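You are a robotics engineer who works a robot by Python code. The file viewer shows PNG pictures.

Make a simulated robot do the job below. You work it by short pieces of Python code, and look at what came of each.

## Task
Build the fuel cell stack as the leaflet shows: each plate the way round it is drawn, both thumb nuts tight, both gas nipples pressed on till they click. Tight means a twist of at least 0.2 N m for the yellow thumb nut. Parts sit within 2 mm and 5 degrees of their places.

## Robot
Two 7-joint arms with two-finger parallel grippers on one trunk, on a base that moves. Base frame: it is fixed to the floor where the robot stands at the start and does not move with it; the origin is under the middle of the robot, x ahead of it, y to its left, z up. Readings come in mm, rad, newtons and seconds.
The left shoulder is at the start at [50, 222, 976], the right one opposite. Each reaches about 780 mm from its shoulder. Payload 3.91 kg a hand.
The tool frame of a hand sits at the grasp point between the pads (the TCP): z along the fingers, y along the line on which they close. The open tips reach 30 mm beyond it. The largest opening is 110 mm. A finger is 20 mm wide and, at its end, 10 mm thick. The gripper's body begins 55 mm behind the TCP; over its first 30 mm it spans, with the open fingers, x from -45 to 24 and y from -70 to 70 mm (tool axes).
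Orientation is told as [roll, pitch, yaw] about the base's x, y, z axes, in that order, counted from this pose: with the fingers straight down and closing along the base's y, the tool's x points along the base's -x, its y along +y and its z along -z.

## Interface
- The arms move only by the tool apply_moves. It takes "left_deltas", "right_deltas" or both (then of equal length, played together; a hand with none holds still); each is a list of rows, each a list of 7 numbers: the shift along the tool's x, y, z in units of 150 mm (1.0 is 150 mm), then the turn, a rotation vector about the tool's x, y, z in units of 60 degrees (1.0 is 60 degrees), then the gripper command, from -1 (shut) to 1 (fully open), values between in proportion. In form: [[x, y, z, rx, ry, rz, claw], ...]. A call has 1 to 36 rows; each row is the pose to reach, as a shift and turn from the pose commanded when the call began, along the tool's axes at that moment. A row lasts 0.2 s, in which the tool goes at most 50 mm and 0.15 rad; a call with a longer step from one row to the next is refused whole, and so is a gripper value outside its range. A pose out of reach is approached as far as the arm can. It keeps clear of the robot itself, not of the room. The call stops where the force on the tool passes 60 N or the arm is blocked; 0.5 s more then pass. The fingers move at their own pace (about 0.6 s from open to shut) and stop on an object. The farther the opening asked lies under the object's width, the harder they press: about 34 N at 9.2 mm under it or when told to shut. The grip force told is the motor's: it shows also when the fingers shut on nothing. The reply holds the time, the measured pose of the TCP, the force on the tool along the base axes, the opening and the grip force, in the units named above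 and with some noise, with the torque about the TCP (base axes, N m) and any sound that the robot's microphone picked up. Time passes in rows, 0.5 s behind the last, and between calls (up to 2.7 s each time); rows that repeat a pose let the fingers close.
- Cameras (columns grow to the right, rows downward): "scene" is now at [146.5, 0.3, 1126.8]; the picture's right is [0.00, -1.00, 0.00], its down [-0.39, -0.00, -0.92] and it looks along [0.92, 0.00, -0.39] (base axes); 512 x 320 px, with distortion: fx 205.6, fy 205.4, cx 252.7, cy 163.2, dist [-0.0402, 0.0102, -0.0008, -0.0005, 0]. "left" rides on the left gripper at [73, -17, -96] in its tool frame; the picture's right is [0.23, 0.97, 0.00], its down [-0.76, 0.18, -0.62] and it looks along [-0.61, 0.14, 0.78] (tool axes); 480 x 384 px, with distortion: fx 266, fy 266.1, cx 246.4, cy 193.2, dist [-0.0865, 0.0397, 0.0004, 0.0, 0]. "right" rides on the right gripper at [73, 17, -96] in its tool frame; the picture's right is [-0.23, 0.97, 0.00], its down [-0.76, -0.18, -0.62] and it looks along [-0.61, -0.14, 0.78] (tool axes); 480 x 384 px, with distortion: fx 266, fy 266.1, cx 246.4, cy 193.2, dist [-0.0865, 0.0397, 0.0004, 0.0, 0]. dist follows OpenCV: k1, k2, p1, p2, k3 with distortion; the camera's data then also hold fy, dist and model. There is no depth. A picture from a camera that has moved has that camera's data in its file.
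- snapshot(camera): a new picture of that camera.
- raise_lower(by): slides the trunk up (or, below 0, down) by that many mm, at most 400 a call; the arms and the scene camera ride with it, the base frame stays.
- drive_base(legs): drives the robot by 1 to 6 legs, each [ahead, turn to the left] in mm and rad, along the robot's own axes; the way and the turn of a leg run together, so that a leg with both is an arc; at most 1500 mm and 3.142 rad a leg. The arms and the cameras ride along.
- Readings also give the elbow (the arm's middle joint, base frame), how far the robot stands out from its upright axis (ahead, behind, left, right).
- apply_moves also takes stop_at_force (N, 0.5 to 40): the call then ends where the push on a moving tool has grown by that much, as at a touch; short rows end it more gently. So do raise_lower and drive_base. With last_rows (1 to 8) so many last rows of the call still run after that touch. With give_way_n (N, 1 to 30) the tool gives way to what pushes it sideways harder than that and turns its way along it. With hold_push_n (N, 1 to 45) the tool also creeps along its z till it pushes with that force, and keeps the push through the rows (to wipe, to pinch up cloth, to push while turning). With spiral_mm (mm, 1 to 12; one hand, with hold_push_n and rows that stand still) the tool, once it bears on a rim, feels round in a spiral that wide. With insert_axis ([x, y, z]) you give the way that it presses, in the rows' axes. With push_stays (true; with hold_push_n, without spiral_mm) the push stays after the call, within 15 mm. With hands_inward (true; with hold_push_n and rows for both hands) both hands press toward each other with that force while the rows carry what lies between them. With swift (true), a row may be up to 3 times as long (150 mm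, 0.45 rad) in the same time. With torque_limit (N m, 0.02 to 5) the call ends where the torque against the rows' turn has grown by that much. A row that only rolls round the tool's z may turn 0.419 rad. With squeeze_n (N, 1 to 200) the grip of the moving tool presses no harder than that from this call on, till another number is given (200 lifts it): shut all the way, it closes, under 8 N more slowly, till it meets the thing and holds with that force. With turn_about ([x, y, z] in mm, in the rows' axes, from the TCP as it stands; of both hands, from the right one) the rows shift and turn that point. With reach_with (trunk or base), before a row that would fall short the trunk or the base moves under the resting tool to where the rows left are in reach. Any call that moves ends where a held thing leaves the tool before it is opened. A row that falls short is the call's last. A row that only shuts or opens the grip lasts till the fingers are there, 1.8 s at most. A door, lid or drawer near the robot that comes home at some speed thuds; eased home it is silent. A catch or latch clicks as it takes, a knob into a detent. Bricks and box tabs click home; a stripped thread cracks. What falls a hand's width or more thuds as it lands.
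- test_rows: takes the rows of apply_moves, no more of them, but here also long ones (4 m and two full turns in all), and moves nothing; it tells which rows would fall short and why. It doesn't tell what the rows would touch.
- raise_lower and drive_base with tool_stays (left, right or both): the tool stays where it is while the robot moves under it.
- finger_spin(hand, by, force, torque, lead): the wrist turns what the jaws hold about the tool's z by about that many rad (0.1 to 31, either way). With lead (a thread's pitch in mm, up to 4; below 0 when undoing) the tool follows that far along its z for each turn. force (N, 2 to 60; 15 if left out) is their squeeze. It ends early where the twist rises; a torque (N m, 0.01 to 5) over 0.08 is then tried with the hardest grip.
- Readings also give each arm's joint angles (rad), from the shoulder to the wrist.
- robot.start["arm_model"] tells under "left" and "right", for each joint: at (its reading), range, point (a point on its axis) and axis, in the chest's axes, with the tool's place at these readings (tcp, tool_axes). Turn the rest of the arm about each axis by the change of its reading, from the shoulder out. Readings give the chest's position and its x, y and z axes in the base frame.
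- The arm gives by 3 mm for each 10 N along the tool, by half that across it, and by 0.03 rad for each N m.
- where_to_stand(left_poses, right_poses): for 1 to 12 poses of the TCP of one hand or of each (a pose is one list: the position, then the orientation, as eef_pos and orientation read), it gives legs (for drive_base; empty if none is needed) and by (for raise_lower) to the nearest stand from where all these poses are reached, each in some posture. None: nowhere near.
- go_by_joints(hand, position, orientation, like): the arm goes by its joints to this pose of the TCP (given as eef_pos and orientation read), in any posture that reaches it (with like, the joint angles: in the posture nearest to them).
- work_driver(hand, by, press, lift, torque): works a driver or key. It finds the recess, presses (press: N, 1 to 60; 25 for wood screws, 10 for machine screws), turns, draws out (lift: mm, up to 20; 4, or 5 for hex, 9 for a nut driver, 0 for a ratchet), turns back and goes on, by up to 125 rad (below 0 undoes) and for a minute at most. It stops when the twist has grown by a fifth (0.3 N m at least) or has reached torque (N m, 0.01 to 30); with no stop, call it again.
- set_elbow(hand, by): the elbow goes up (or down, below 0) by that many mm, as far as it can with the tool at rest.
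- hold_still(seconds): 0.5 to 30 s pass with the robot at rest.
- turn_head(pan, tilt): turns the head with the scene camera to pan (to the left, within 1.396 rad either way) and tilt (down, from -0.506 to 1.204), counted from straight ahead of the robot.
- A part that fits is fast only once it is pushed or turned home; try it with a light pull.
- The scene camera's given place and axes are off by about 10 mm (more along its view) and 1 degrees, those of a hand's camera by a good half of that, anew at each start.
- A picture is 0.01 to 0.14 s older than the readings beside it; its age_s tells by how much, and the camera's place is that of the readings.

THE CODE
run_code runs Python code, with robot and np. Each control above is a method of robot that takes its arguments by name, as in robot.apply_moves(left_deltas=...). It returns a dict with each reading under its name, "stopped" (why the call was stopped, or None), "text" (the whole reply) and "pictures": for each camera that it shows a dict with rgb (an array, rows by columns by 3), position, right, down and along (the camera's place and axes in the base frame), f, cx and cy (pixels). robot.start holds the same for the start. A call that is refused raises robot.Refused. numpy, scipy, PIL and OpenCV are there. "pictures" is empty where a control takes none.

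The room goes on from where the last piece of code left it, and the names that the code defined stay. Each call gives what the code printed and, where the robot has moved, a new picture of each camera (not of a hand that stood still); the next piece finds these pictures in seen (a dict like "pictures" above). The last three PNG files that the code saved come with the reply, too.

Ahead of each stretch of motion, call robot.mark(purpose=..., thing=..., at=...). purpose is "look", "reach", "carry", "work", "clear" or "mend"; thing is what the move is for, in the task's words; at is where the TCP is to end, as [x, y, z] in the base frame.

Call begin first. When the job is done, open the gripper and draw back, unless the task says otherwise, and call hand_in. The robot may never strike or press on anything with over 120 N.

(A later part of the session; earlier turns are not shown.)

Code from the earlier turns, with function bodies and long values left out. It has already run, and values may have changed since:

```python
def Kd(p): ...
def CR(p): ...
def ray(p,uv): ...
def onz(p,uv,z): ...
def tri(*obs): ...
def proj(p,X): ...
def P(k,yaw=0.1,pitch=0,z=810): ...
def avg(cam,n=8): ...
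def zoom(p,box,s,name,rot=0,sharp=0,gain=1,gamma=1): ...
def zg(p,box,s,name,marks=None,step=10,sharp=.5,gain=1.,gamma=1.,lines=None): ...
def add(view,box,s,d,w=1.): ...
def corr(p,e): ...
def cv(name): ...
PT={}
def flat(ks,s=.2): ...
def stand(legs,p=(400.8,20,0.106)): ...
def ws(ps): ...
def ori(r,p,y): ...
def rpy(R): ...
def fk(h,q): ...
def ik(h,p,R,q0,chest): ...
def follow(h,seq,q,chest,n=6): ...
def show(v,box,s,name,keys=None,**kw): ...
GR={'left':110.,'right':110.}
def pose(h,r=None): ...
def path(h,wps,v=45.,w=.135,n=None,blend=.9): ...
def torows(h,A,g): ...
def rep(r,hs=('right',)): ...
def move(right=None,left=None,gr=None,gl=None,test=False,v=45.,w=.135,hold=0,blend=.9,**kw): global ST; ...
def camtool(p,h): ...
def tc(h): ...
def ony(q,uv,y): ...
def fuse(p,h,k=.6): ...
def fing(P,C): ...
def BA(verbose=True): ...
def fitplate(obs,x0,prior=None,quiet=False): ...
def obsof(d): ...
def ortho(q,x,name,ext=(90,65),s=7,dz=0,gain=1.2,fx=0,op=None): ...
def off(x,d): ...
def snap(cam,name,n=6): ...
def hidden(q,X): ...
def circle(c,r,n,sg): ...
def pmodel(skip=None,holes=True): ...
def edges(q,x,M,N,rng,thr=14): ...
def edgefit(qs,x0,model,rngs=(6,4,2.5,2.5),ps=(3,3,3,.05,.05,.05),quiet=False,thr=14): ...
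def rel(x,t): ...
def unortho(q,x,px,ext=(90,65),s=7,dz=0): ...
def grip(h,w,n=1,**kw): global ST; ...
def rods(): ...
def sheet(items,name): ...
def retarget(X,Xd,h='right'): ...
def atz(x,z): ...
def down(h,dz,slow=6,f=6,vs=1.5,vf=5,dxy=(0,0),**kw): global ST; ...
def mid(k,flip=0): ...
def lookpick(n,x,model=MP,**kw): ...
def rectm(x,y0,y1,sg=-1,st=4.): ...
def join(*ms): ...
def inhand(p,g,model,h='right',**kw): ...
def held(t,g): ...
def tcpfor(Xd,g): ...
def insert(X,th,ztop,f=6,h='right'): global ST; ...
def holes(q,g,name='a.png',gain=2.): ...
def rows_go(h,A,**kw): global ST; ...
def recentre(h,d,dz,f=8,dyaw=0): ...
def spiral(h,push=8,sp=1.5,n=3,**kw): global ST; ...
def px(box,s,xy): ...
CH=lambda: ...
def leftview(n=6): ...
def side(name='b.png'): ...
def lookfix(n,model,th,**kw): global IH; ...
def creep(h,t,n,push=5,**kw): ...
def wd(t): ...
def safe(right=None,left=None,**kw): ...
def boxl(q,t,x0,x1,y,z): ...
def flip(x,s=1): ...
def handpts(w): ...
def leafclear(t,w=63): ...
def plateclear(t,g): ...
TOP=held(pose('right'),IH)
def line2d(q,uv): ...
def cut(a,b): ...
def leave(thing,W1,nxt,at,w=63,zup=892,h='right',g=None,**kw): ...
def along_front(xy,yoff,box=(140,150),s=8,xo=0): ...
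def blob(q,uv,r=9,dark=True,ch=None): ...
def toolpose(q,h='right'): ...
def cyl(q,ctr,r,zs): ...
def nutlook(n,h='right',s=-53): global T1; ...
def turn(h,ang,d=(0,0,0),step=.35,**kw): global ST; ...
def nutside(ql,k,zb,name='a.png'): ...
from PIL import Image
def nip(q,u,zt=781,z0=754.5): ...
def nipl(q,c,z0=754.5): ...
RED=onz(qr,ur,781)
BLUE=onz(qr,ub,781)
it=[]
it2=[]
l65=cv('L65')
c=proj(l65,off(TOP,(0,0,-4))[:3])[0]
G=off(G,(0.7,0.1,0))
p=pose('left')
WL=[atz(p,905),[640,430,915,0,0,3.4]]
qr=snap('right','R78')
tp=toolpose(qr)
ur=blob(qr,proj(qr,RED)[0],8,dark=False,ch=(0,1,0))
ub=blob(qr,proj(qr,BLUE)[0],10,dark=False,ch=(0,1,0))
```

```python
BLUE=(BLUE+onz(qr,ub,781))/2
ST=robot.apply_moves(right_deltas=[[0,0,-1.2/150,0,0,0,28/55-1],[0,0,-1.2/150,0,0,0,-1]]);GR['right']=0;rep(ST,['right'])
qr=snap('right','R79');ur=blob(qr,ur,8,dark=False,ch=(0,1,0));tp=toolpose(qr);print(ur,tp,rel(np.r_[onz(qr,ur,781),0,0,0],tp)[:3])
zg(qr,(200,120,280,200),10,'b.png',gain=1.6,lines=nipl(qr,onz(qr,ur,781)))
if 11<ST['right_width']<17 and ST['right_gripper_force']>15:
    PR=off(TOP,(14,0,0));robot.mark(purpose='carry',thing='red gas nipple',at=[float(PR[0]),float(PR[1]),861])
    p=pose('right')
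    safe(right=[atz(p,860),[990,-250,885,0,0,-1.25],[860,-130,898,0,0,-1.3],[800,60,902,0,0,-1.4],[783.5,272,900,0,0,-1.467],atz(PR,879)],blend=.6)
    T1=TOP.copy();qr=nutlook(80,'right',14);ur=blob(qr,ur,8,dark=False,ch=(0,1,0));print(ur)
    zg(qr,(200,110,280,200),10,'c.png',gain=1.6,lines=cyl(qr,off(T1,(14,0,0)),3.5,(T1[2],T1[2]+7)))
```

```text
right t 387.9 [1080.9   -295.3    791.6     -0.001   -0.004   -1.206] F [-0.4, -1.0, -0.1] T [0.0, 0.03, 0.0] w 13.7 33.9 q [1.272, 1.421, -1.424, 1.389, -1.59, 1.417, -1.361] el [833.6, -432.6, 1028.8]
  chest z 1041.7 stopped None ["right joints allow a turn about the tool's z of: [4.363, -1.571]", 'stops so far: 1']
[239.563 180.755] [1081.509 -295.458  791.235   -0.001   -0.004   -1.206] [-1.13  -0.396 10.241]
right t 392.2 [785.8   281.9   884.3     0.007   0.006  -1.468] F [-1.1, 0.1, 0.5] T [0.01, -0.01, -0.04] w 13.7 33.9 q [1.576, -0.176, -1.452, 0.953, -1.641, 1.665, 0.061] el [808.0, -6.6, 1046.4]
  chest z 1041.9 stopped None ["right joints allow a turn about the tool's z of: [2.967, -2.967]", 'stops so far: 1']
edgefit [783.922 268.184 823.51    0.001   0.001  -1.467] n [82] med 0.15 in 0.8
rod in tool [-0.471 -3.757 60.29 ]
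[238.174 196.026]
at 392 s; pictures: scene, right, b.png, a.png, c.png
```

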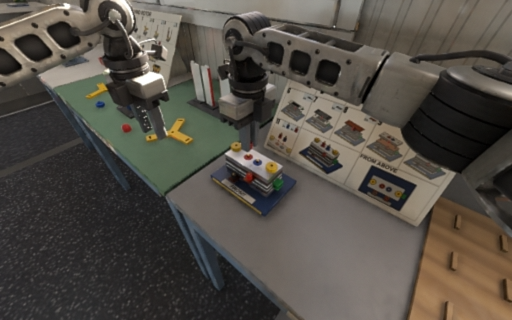

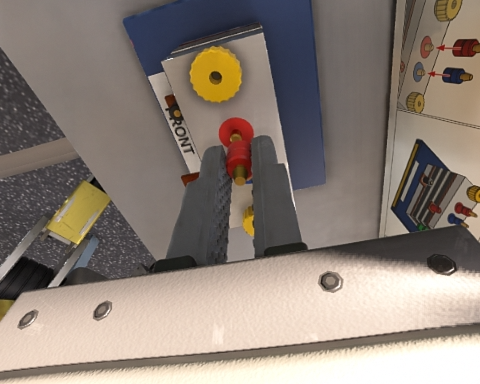

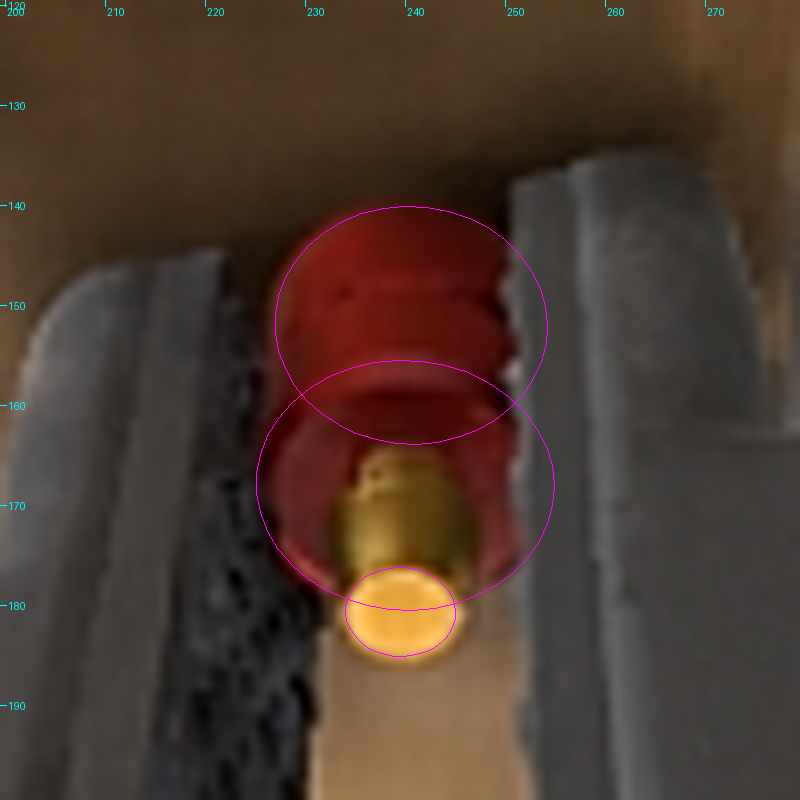

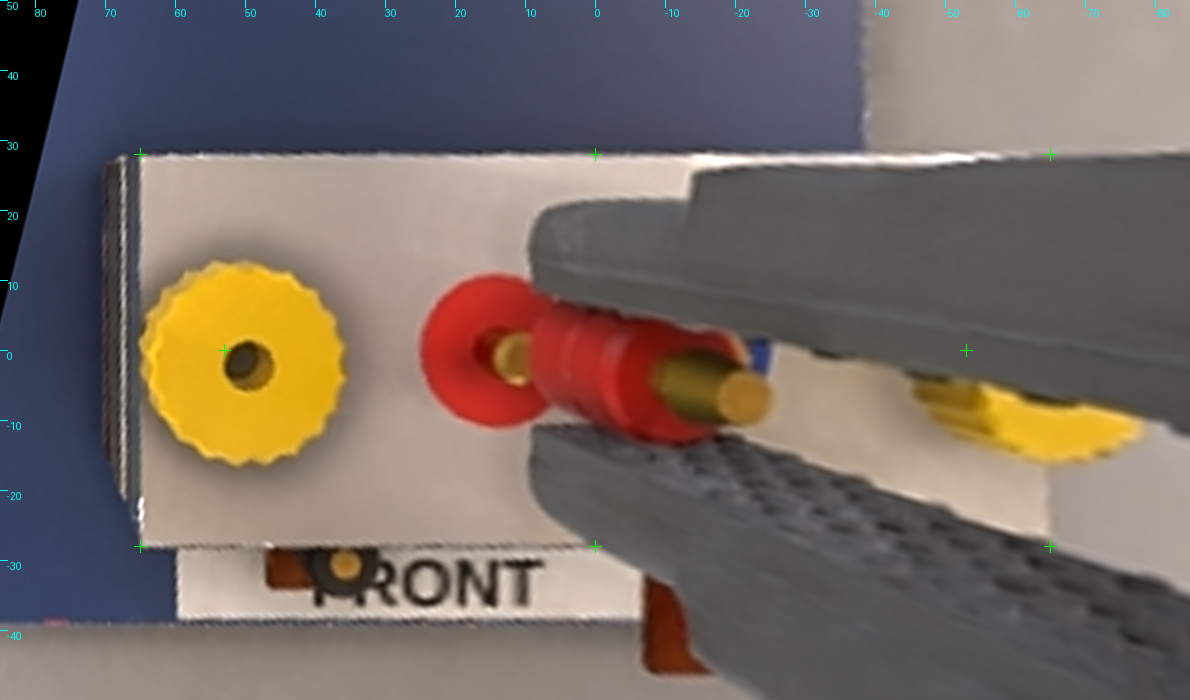

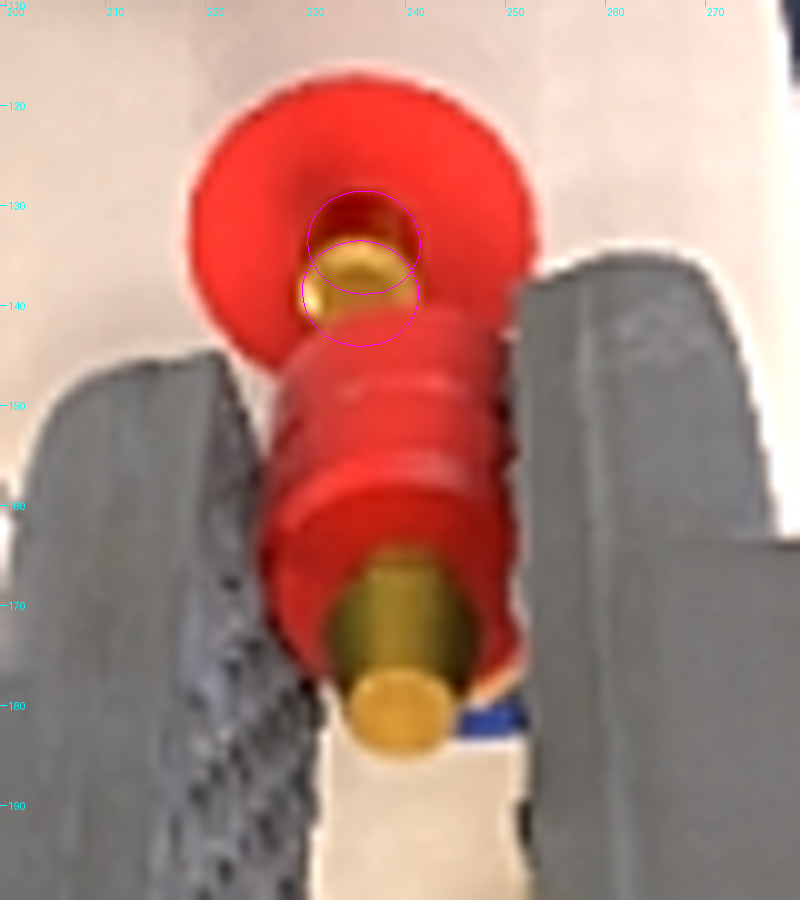

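```python
NP=np.array([-0.7,-0.3,36.])
def nipgoal(q,s,gap):
    tp=toolpose(q);p=pose('right');port=off(T1,(s,0,0))[:3]+(p[:3]-tp[:3])
    t=np.r_[port+[0,0,gap],0,0,-1.467];return off(t,-NP)
t=nipgoal(qr,14,10);print(t)
p=pose('right');m=p+(t-p)*[.8,.8,.5,.8,.8,.8]
rows_go('right',[m,t])
qr=nutlook(81,'right',14)
zg(qr,(200,110,280,200),10,'c.png',gain=1.2,lines=cyl(qr,off(T1,(14,0,0)),3.5,(T1[2],T1[2]+7))+cyl(qr,off(T1,(14,0,0)),11,(T1[2],)))
```

```text
[782.68  282.143 869.986   0.      0.     -1.467]
right t 392.9 [783.3   282.    868.5     0.001   0.001  -1.469] F [0.5, 0.1, 0.0] T [0.03, 0.02, 0.0] w 13.7 34.0 q [1.55, -0.18, -1.468, 0.951, -1.649, 1.646, 0.061] el [809.9, -4.7, 1036.4]
  chest z 1041.9 stopped None ["right joints allow a turn about the tool's z of: [2.967, -2.967]", 'stops so far: 1']
edgefit [783.493 268.801 823.187   0.001   0.005  -1.467] n [73] med 0.12 in 0.85
rod in tool [-0.084 -1.258 45.231]
at 393 s; pictures: scene, right, a.png, c.png
```

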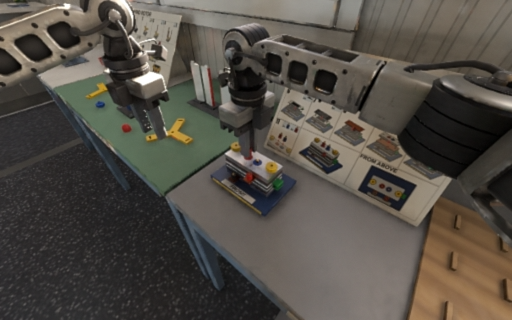

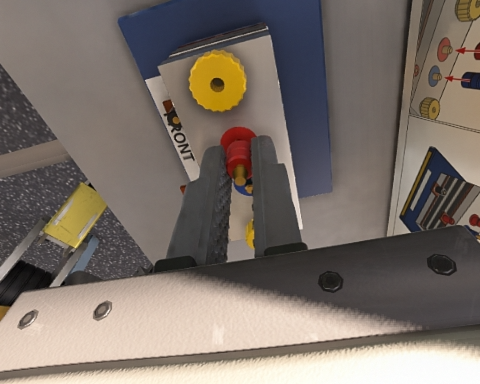

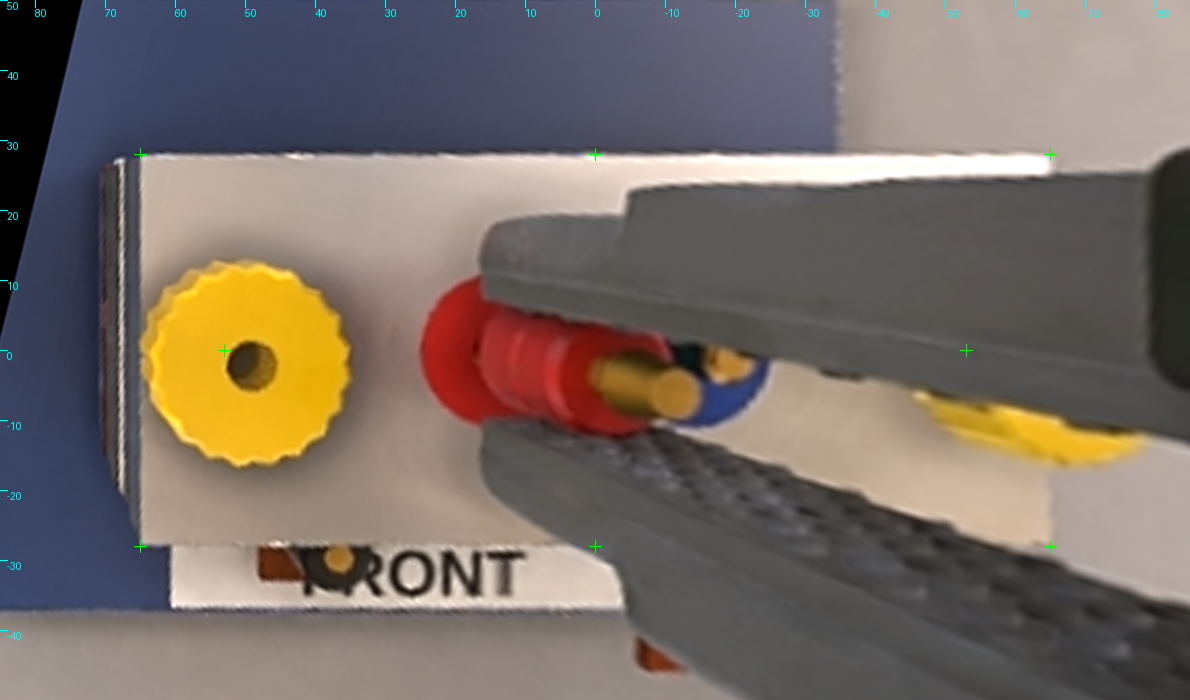

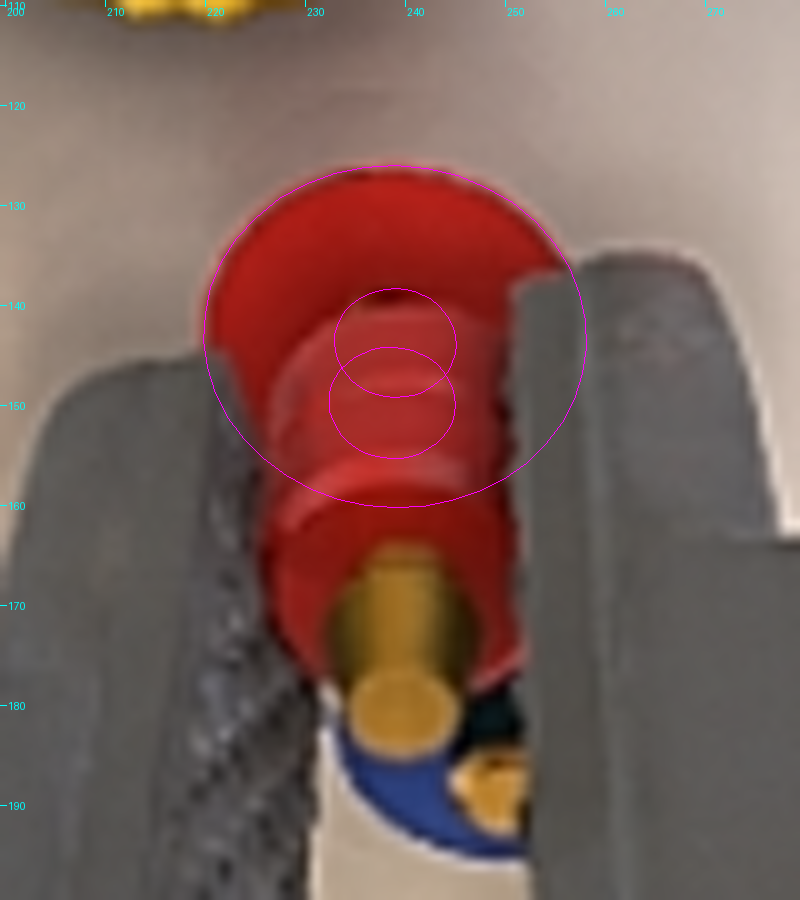

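```python
p=pose('right');d=(off(p,(0.5,-1.0,0))-p)[:2]
down('right',10.5,slow=10,f=6,vs=1.3,vf=3,dxy=d)
qr=nutlook(82,'right',14)
zg(qr,(200,110,280,200),10,'c.png',gain=1.2,lines=cyl(qr,off(T1,(14,0,0)),7.3,(T1[2],))+cyl(qr,off(T1,(14,0,0)),11,(T1[2],)),marks=[(239.6,180.8)])
```

```text
right t 394.9 [782.8   282.4   860.2     0.003  -0.001  -1.469] F [1.5, -2.6, 4.2] T [-0.09, -0.06, -0.01] w 13.7 34.1 q [1.536, -0.183, -1.478, 0.951, -1.658, 1.634, 0.065] el [812.6, -4.1, 1034.1]
  chest z 1042.0 stopped None ["right joints allow a turn about the tool's z of: [2.967, -2.967]", 'stops so far: 1']
edgefit [784.424 268.218 822.932   0.      0.     -1.466] n [63] med 0.13 in 0.88
rod in tool [-0.708 -0.046 37.196]
at 395 s; pictures: scene, right, a.png, c.png
```

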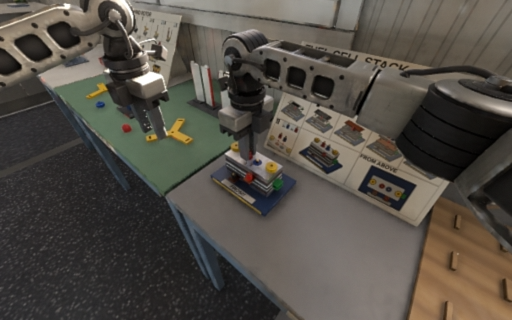

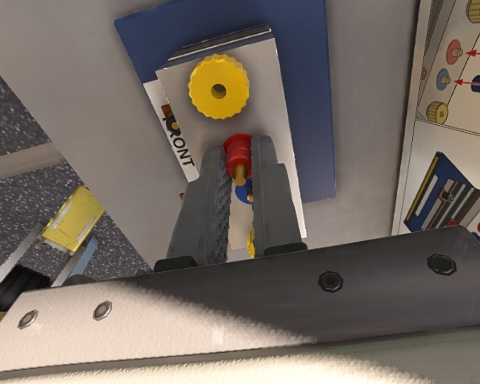

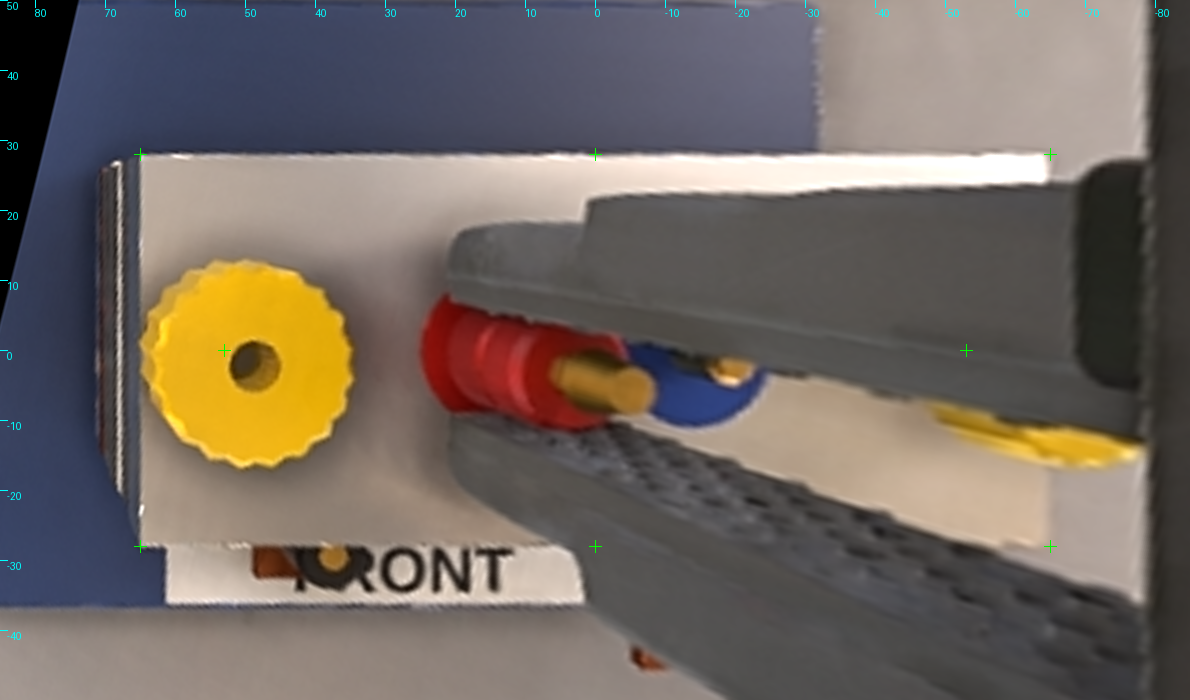

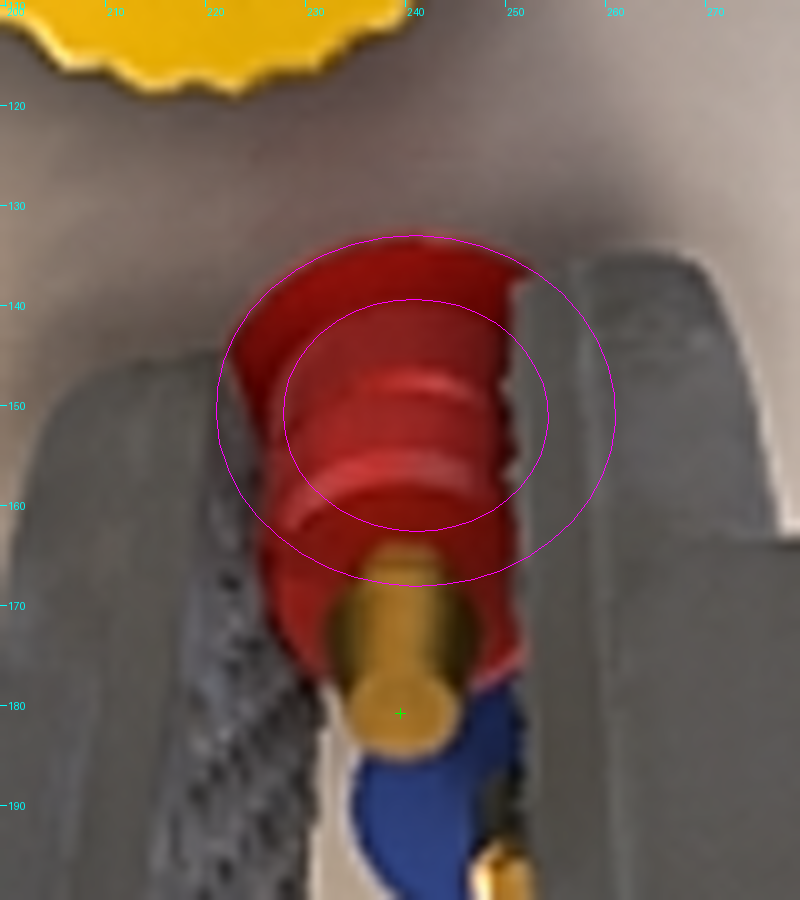

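```python
p=pose('right');t=p+[0.25,-0.45,0,0,0,0]
robot.mark(purpose='work',thing='red gas nipple',at=[float(p[0]),float(p[1]),859.])
creep('right',t,5,push=22)
print(ST['text'][-260:])
qr=nutlook(83,'right',14)
zg(qr,(200,110,280,200),10,'c.png',gain=1.2,lines=cyl(qr,off(T1,(14,0,0)),7.3,(T1[2],))+cyl(qr,off(T1,(14,0,0)),11,(T1[2],)),marks=[(239.6,180.8)])
```

```text
right t 396.1 [781.7   280.8   858.6     0.005   0.004  -1.471] F [1.9, -5.1, 21.6] T [-0.08, -0.01, -0.01] w 13.8 33.9 q [1.532, -0.178, -1.48, 0.956, -1.663, 1.627, 0.066] el [806.9, -4.8, 1033.4]
  chest z 1042.3 stopped None ['left_mean force: [0.26, -0.03, -0.48]', 'right_mean force: [2.02, -4.62, 19.83]', "right joints allow a turn about the tool's z of: [2.967, -2.967]", 'heard: snap', 'stops so far: 1']
, heading: [444.8, -79.4, 0.602]
stands out: [555.0, 293.0, 535.0, 293.0]
chest position: [446.3, -76.5, 1042.3]
chest axes: [[0.8206, 0.5715, 0.0018], [-0.5715, 0.8206, 0.0008], [-0.001, -0.0017, 1.0]]
head pan, tilt: [0.199, 0.75]
heard: snap
stops so far: 1
edgefit [783.519 267.799 822.843   0.      0.002  -1.469] n [68] med 0.13 in 0.91
rod in tool [-0.284 -0.242 35.623]
at 396 s; pictures: scene, a.png, c.png
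```

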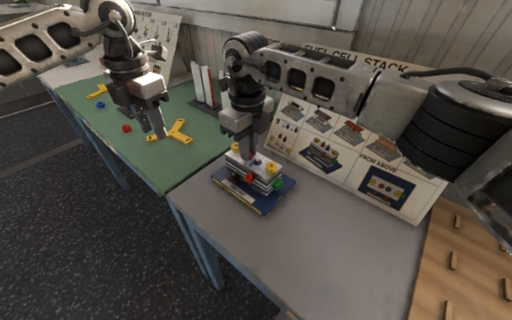

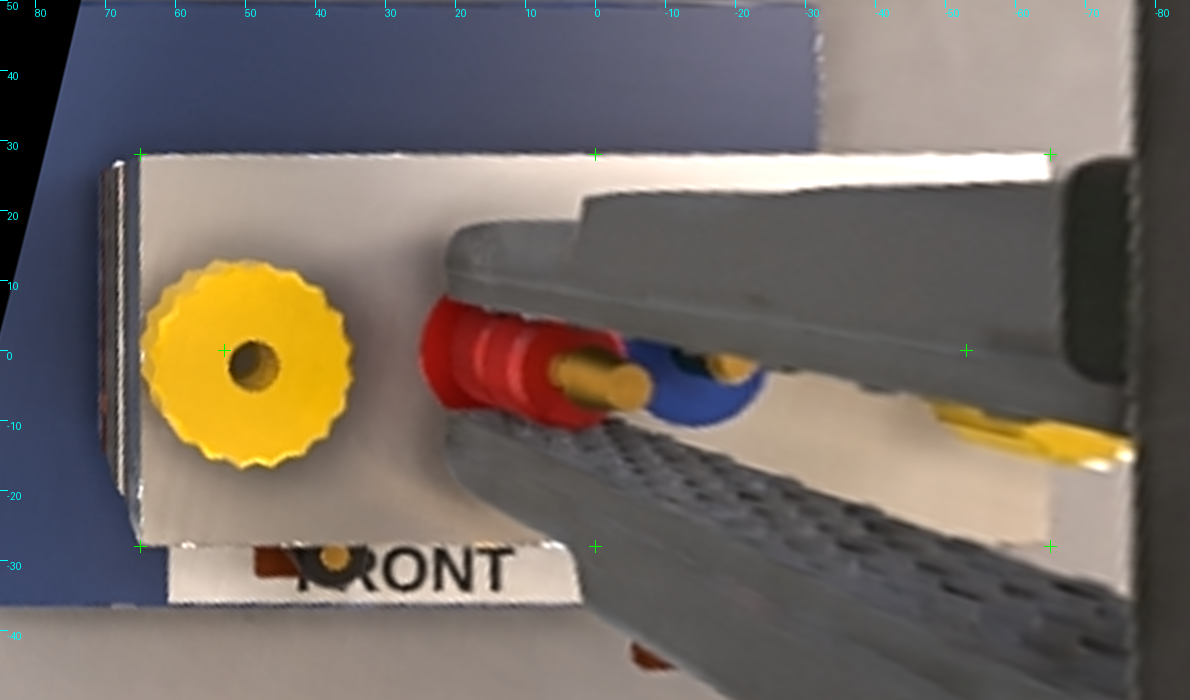

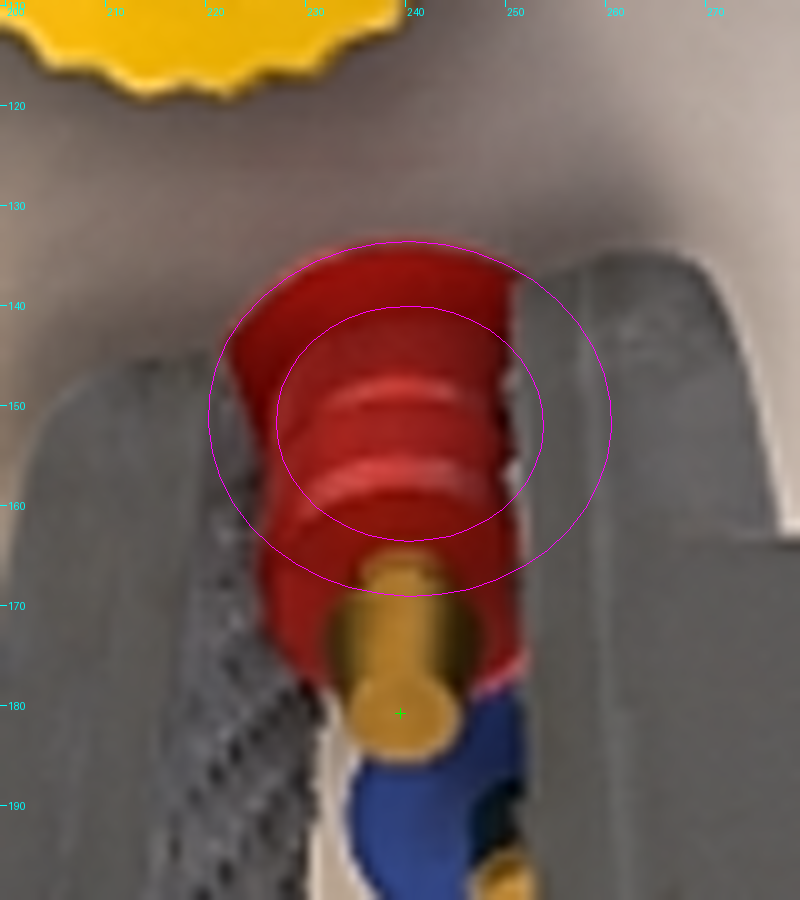

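```python
def pullcheck(h='right',want=3.):
    global ST
    dz=1.2
    for i in range(3):
        ST=robot.apply_moves(**{h+'_deltas':[[0,0,-dz/150,0,0,0,-1]]*2});rep(ST,[h])
        fz=ST.get(h+'_mean force',ST[h+'_ft_force'])[2]
        if fz<-2: return True
        dz=min(6,(fz+want+.5)*.3)
    return False
ok=pullcheck();print(ok)
qr=nutlook(84,'right',14)
```

```text
right t 396.6 [781.7   280.8   858.6     0.005   0.002  -1.471] F [1.0, -4.0, 18.2] T [-0.1, -0.02, 0.03] w 13.8 33.6 q [1.532, -0.178, -1.48, 0.956, -1.662, 1.627, 0.066] el [806.9, -4.8, 1033.4]
  chest z 1042.2 stopped None ["right joints allow a turn about the tool's z of: [2.967, -2.967]", 'stops so far: 1']
right t 397.4 [781.8   281.    858.6     0.     -0.001  -1.469] F [1.4, -3.8, 6.3] T [0.0, -0.11, -0.02] w 13.8 33.7 q [1.532, -0.18, -1.48, 0.951, -1.658, 1.63, 0.065] el [806.9, -4.8, 1033.4]
  chest z 1041.8 stopped None ["right joints allow a turn about the tool's z of: [2.967, -2.967]", 'stops so far: 1']
right t 397.8 [781.8   281.    858.6    -0.002  -0.003  -1.469] F [0.8, -2.8, 0.7] T [0.02, -0.11, -0.02] w 13.8 34.0 q [1.534, -0.182, -1.48, 0.951, -1.656, 1.632, 0.065] el [806.9, -4.8, 1033.4]
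  chest z 1041.8 stopped None ["right joints allow a turn about the tool's z of: [2.967, -2.967]", 'stops so far: 1']
False
edgefit [783.259 267.688 822.824   0.      0.001  -1.467] n [66] med 0.12 in 0.88
rod in tool [-0.302 -0.188 35.561]
at 398 s; pictures: scene, a.png
```

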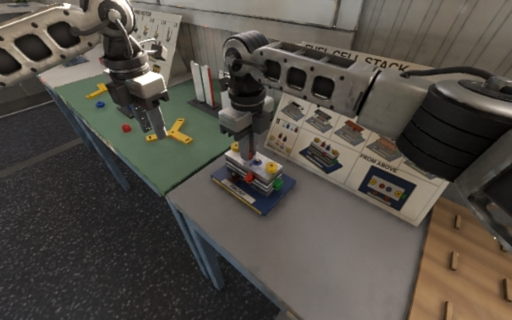

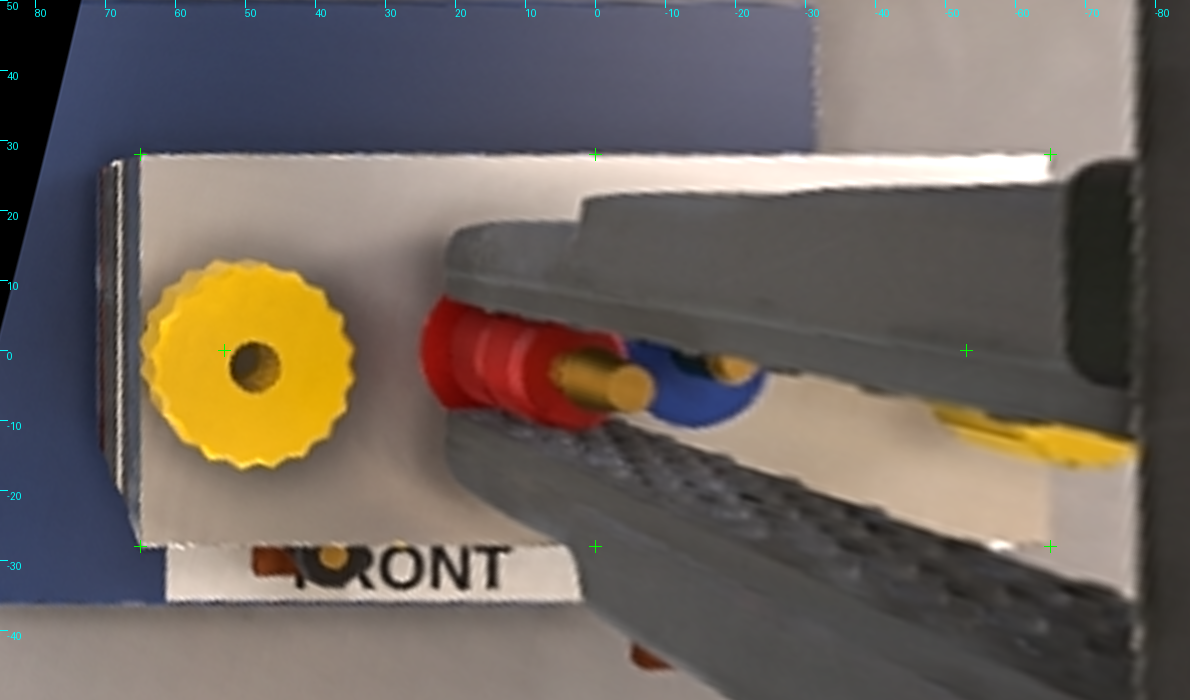

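```python
ST=robot.apply_moves(right_deltas=[[0,0,-2.1/150,0,0,0,-1]]);rep(ST,['right'])
qr=nutlook(85,'right',14)
```

```text
right t 398.2 [781.8   281.1   858.6    -0.001  -0.004  -1.47 ] F [1.4, -3.3, -4.3] T [0.06, -0.11, 0.01] w 13.8 34.2 q [1.534, -0.182, -1.48, 0.951, -1.656, 1.634, 0.065] el [810.7, -3.7, 1033.2]
  chest z 1041.8 stopped None ["right joints allow a turn about the tool's z of: [2.967, -2.967]", 'stops so far: 1']
edgefit [783.249 267.717 822.798   0.      0.001  -1.467] n [64] med 0.12 in 0.91
rod in tool [-0.3   -0.186 35.586]
at 398 s; pictures: scene, a.png
```

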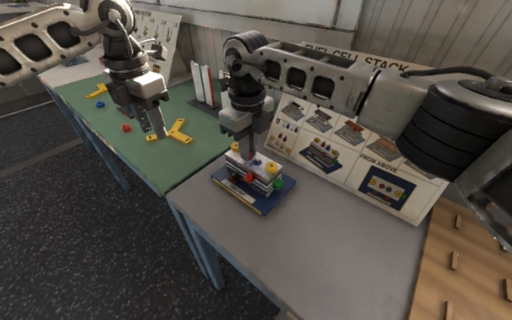

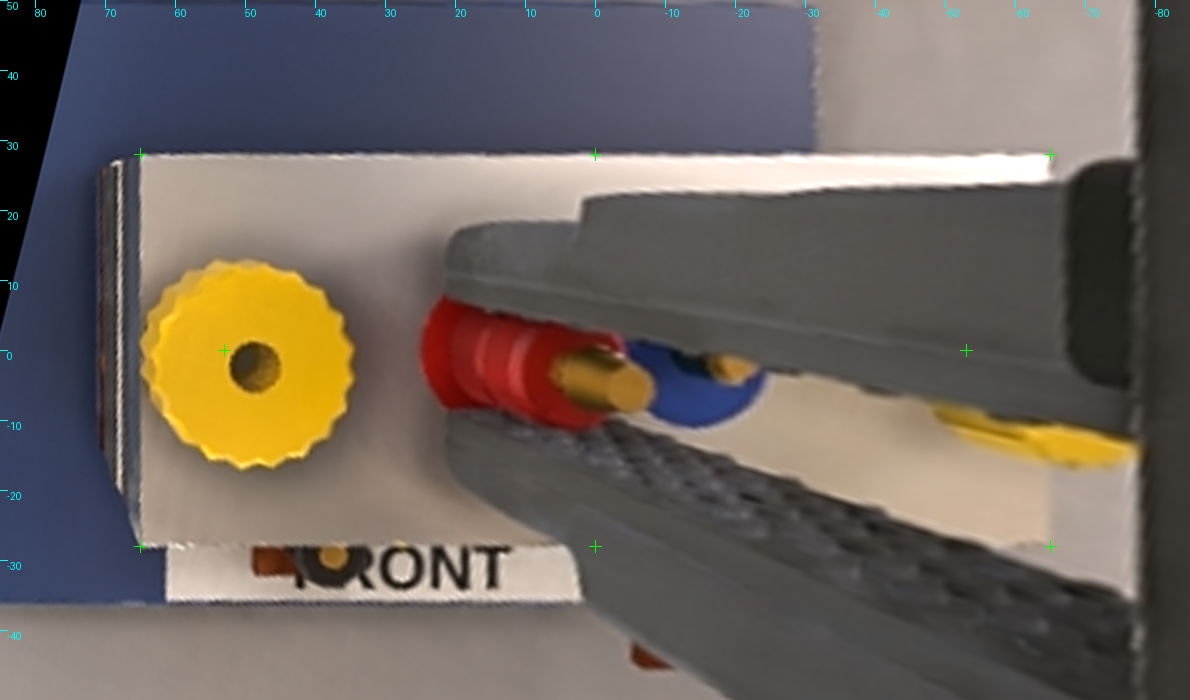

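```python
G=off(np.r_[BLUE[:2],791.5,0,0,-1.42],(0.5,0.2,0))
leave('red gas nipple',[[800,60,908,0,0,-1.45],[860,-135,892,0,0,-1.44],[1000,-235,860,0,0,-1.43],atz(G,826)],'blue gas nipple',G,w=29,zup=915)
qr=snap('right','R86');tp=toolpose(qr);print(tp)
ub=blob(qr,proj(qr,BLUE)[0],7,dark=False,ch=(1,0,-1));print(ub)
for z in (779,781,783): print(z,onz(qr,ub,z),rel(np.r_[onz(qr,ub,z),0,0,0],tp)[:3])
zg(qr,(170,80,320,220),6,'a.png',gain=1.6,lines=nipl(qr,BLUE))
qs=snap('scene','S86');c0=proj(qs,PT['tipL'])[0]
sheet([(qs,c0+[16,8],30,16,{})],'b.png')
```

```text
right t 399.2 [781.9   281.1   858.7    -0.001  -0.002  -1.47 ] F [0.0, -0.7, 0.1] T [-0.02, 0.01, 0.0] w 28.7 0.0 q [1.534, -0.18, -1.48, 0.953, -1.655, 1.63, 0.065] el [810.7, -3.7, 1033.2]
  chest z 1041.9 stopped None ['left_mean force: [-0.02, -0.2, 0.06]', 'right_mean force: [-0.49, -0.42, -0.02]', "right joints allow a turn about the tool's z of: [2.967, -2.967]", 'stops so far: 1']
right t 403.2 [1069.    -259.3    826.1     -0.007    0.008   -1.424] F [-0.8, -0.7, 0.3] T [0.0, 0.0, 0.04] w 28.7 0.0 q [1.356, 1.405, -1.405, 1.492, -1.593, 1.524, -1.025] el [834.4, -429.6, 1030.5]
  chest z 1041.7 stopped None ["right joints allow a turn about the tool's z of: [4.014, -1.92]", 'stops so far: 1']
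[1068.586 -258.601  825.816   -0.007    0.007   -1.424]
[244.25  146.701]
779 [1069.694 -261.487  779.   ] [-3.355  1.007 46.788]
781 [1069.834 -260.42   781.   ] [-2.305  1.287 44.793]
783 [1069.974 -259.352  783.   ] [-1.255  1.568 42.798]
at 403 s; pictures: scene, right, a.png, b.png
```

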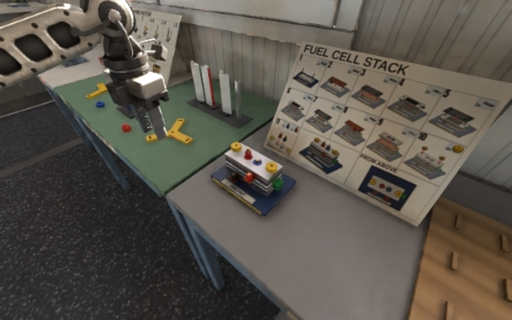

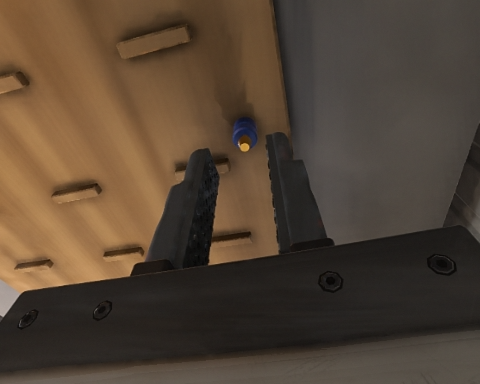

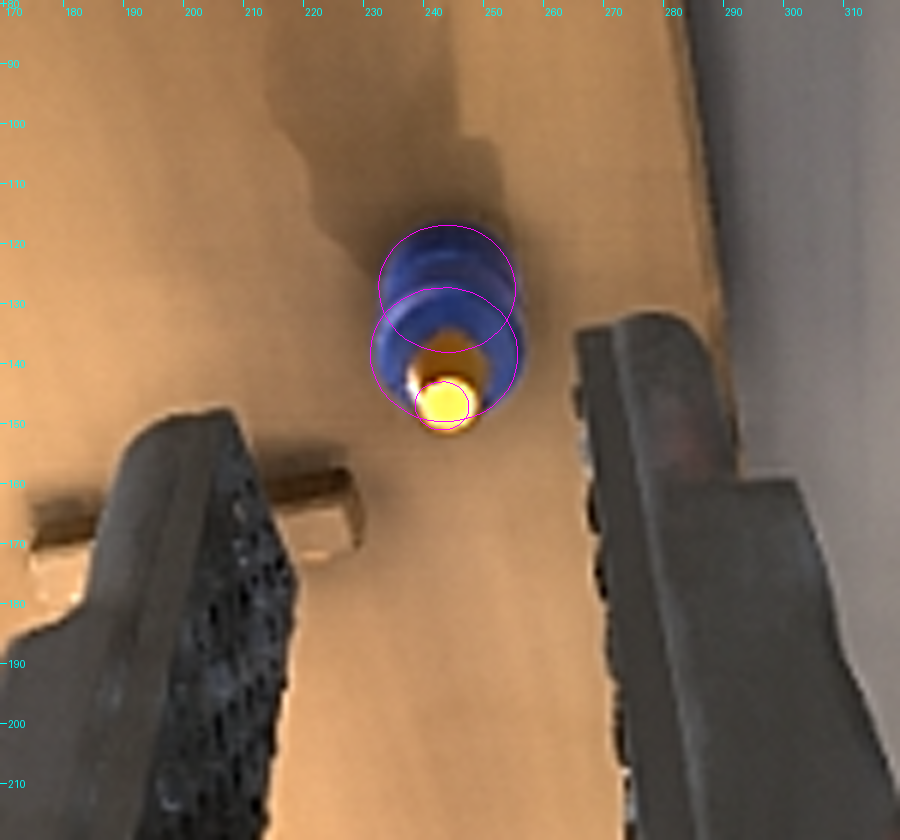

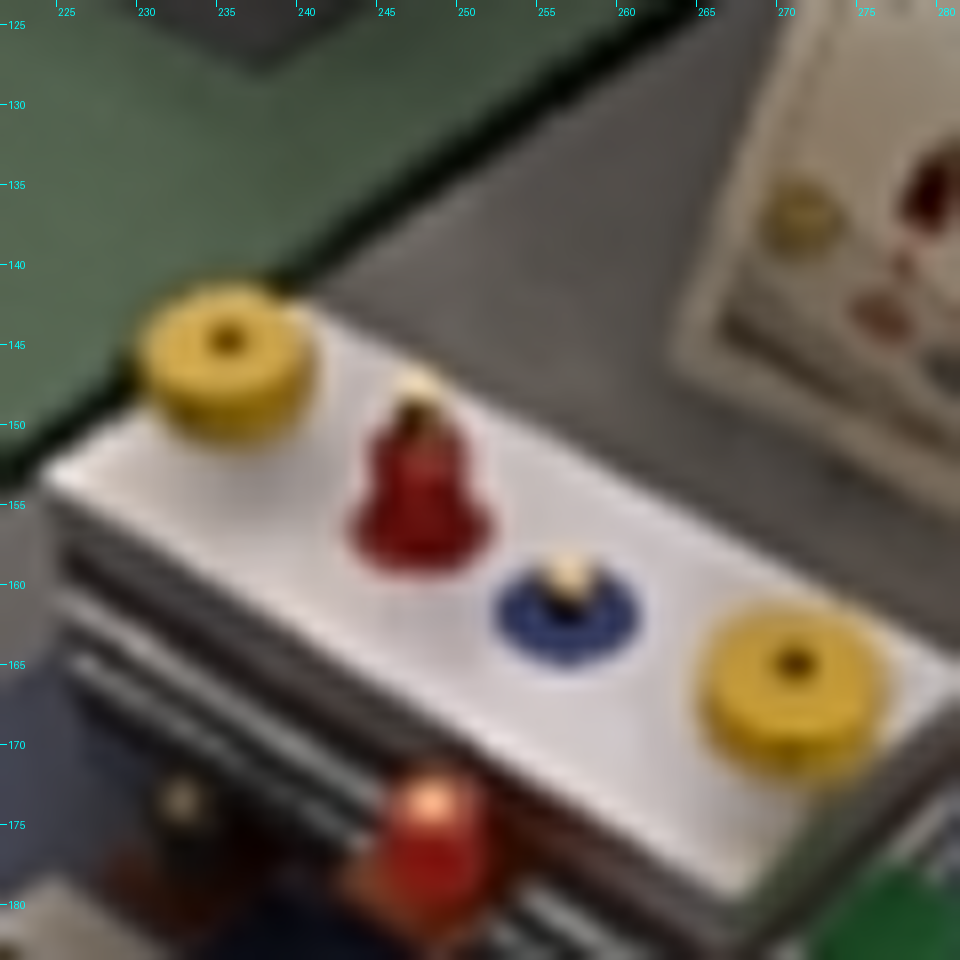

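```python
B=onz(qr,ub,781)+(pose('right')[:3]-tp[:3])
G=off(np.r_[B[:2],791.5,0,0,-1.42],(0.5,0.2,0))
move(right=[G],v=20)
qr=snap('right','R87');tp=toolpose(qr)
ub=blob(qr,proj(qr,atz(B,781))[0],8,dark=False,ch=(0,1,0));e=rel(np.r_[onz(qr,ub,781),0,0,0],tp)[:3];print(ub,e)
if abs(e[0])<2.5 and abs(e[1])<2:
    grip('right',0)
    qr=snap('right','R88');tp=toolpose(qr);ub=blob(qr,ub,8,dark=False,ch=(0,1,0));print(ub,rel(np.r_[onz(qr,ub,781),0,0,0],tp)[:3])
    zg(qr,(200,120,280,200),10,'b.png',gain=1.6,lines=nipl(qr,onz(qr,ub,781)))
    if 11<ST['right_width']<17 and ST['right_gripper_force']>15:
        PB=off(TOP,(-14,0,0));robot.mark(purpose='carry',thing='blue gas nipple',at=[float(PB[0]),float(PB[1]),861])
        p=pose('right')
        safe(right=[atz(p,860),[990,-230,885,0,0,-1.43],[860,-125,896,0,0,-1.44],[802,60,898,0,0,-1.45],[784.5,244,895,0,0,-1.467],atz(PB,874)-[2,0,0,0,0,0]],blend=.6)
        T1=TOP.copy();qr=nutlook(89,'right',-14)
        zg(qr,(200,110,280,200),10,'c.png',gain=1.3,lines=cyl(qr,off(T1,(-14,0,0)),3.5,(T1[2],T1[2]+7))+cyl(qr,off(T1,(-14,0,0)),11,(T1[2],)),marks=[ub])
```

```text
right t 404.4 [1069.9   -260.8    791.3      0.001   -0.002   -1.415] F [0.2, 0.6, 0.8] T [0.03, 0.04, 0.0] w 28.7 0.1 q [1.286, 1.391, -1.435, 1.475, -1.609, 1.422, -1.035] el [837.6, -424.7, 1022.8]
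  chest z 1041.7 stopped None ["right joints allow a turn about the tool's z of: [4.014, -1.92]", 'stops so far: 1']
[238.787 181.032] [-1.128 -0.772 10.139]
right t 405.0 [1069.6   -260.5    791.1      0.007   -0.009   -1.416] F [-0.2, 0.2, 0.1] T [0.02, 0.0, 0.02] w 13.7 34.1 q [1.286, 1.393, -1.436, 1.482, -1.618, 1.421, -1.026] el [837.0, -428.5, 1023.3]
  chest z 1041.7 stopped None ['left_mean force: [0.17, 0.1, -0.36]', 'right_mean force: [0.04, -0.07, -0.21]', "right joints allow a turn about the tool's z of: [4.014, -1.92]", 'stops so far: 1']
[239.935 181.985] [-1.843 -0.4   10.209]
right t 409.2 [784.2   253.9   877.3    -0.007   0.002  -1.472] F [0.4, -0.5, -0.4] T [0.02, 0.01, -0.02] w 13.7 33.9 q [1.557, -0.058, -1.461, 1.15, -1.623, 1.662, 0.143] el [837.5, -32.5, 1039.3]
  chest z 1042.0 stopped None ["right joints allow a turn about the tool's z of: [2.793, -3.142]", 'stops so far: 1']
edgefit [782.407 268.515 823.707   0.     -0.001  -1.468] n [104] med 0.14 in 0.85
rod in tool [-0.208 -0.356 53.328]
at 409 s; pictures: scene, right, b.png, a.png, c.png
```

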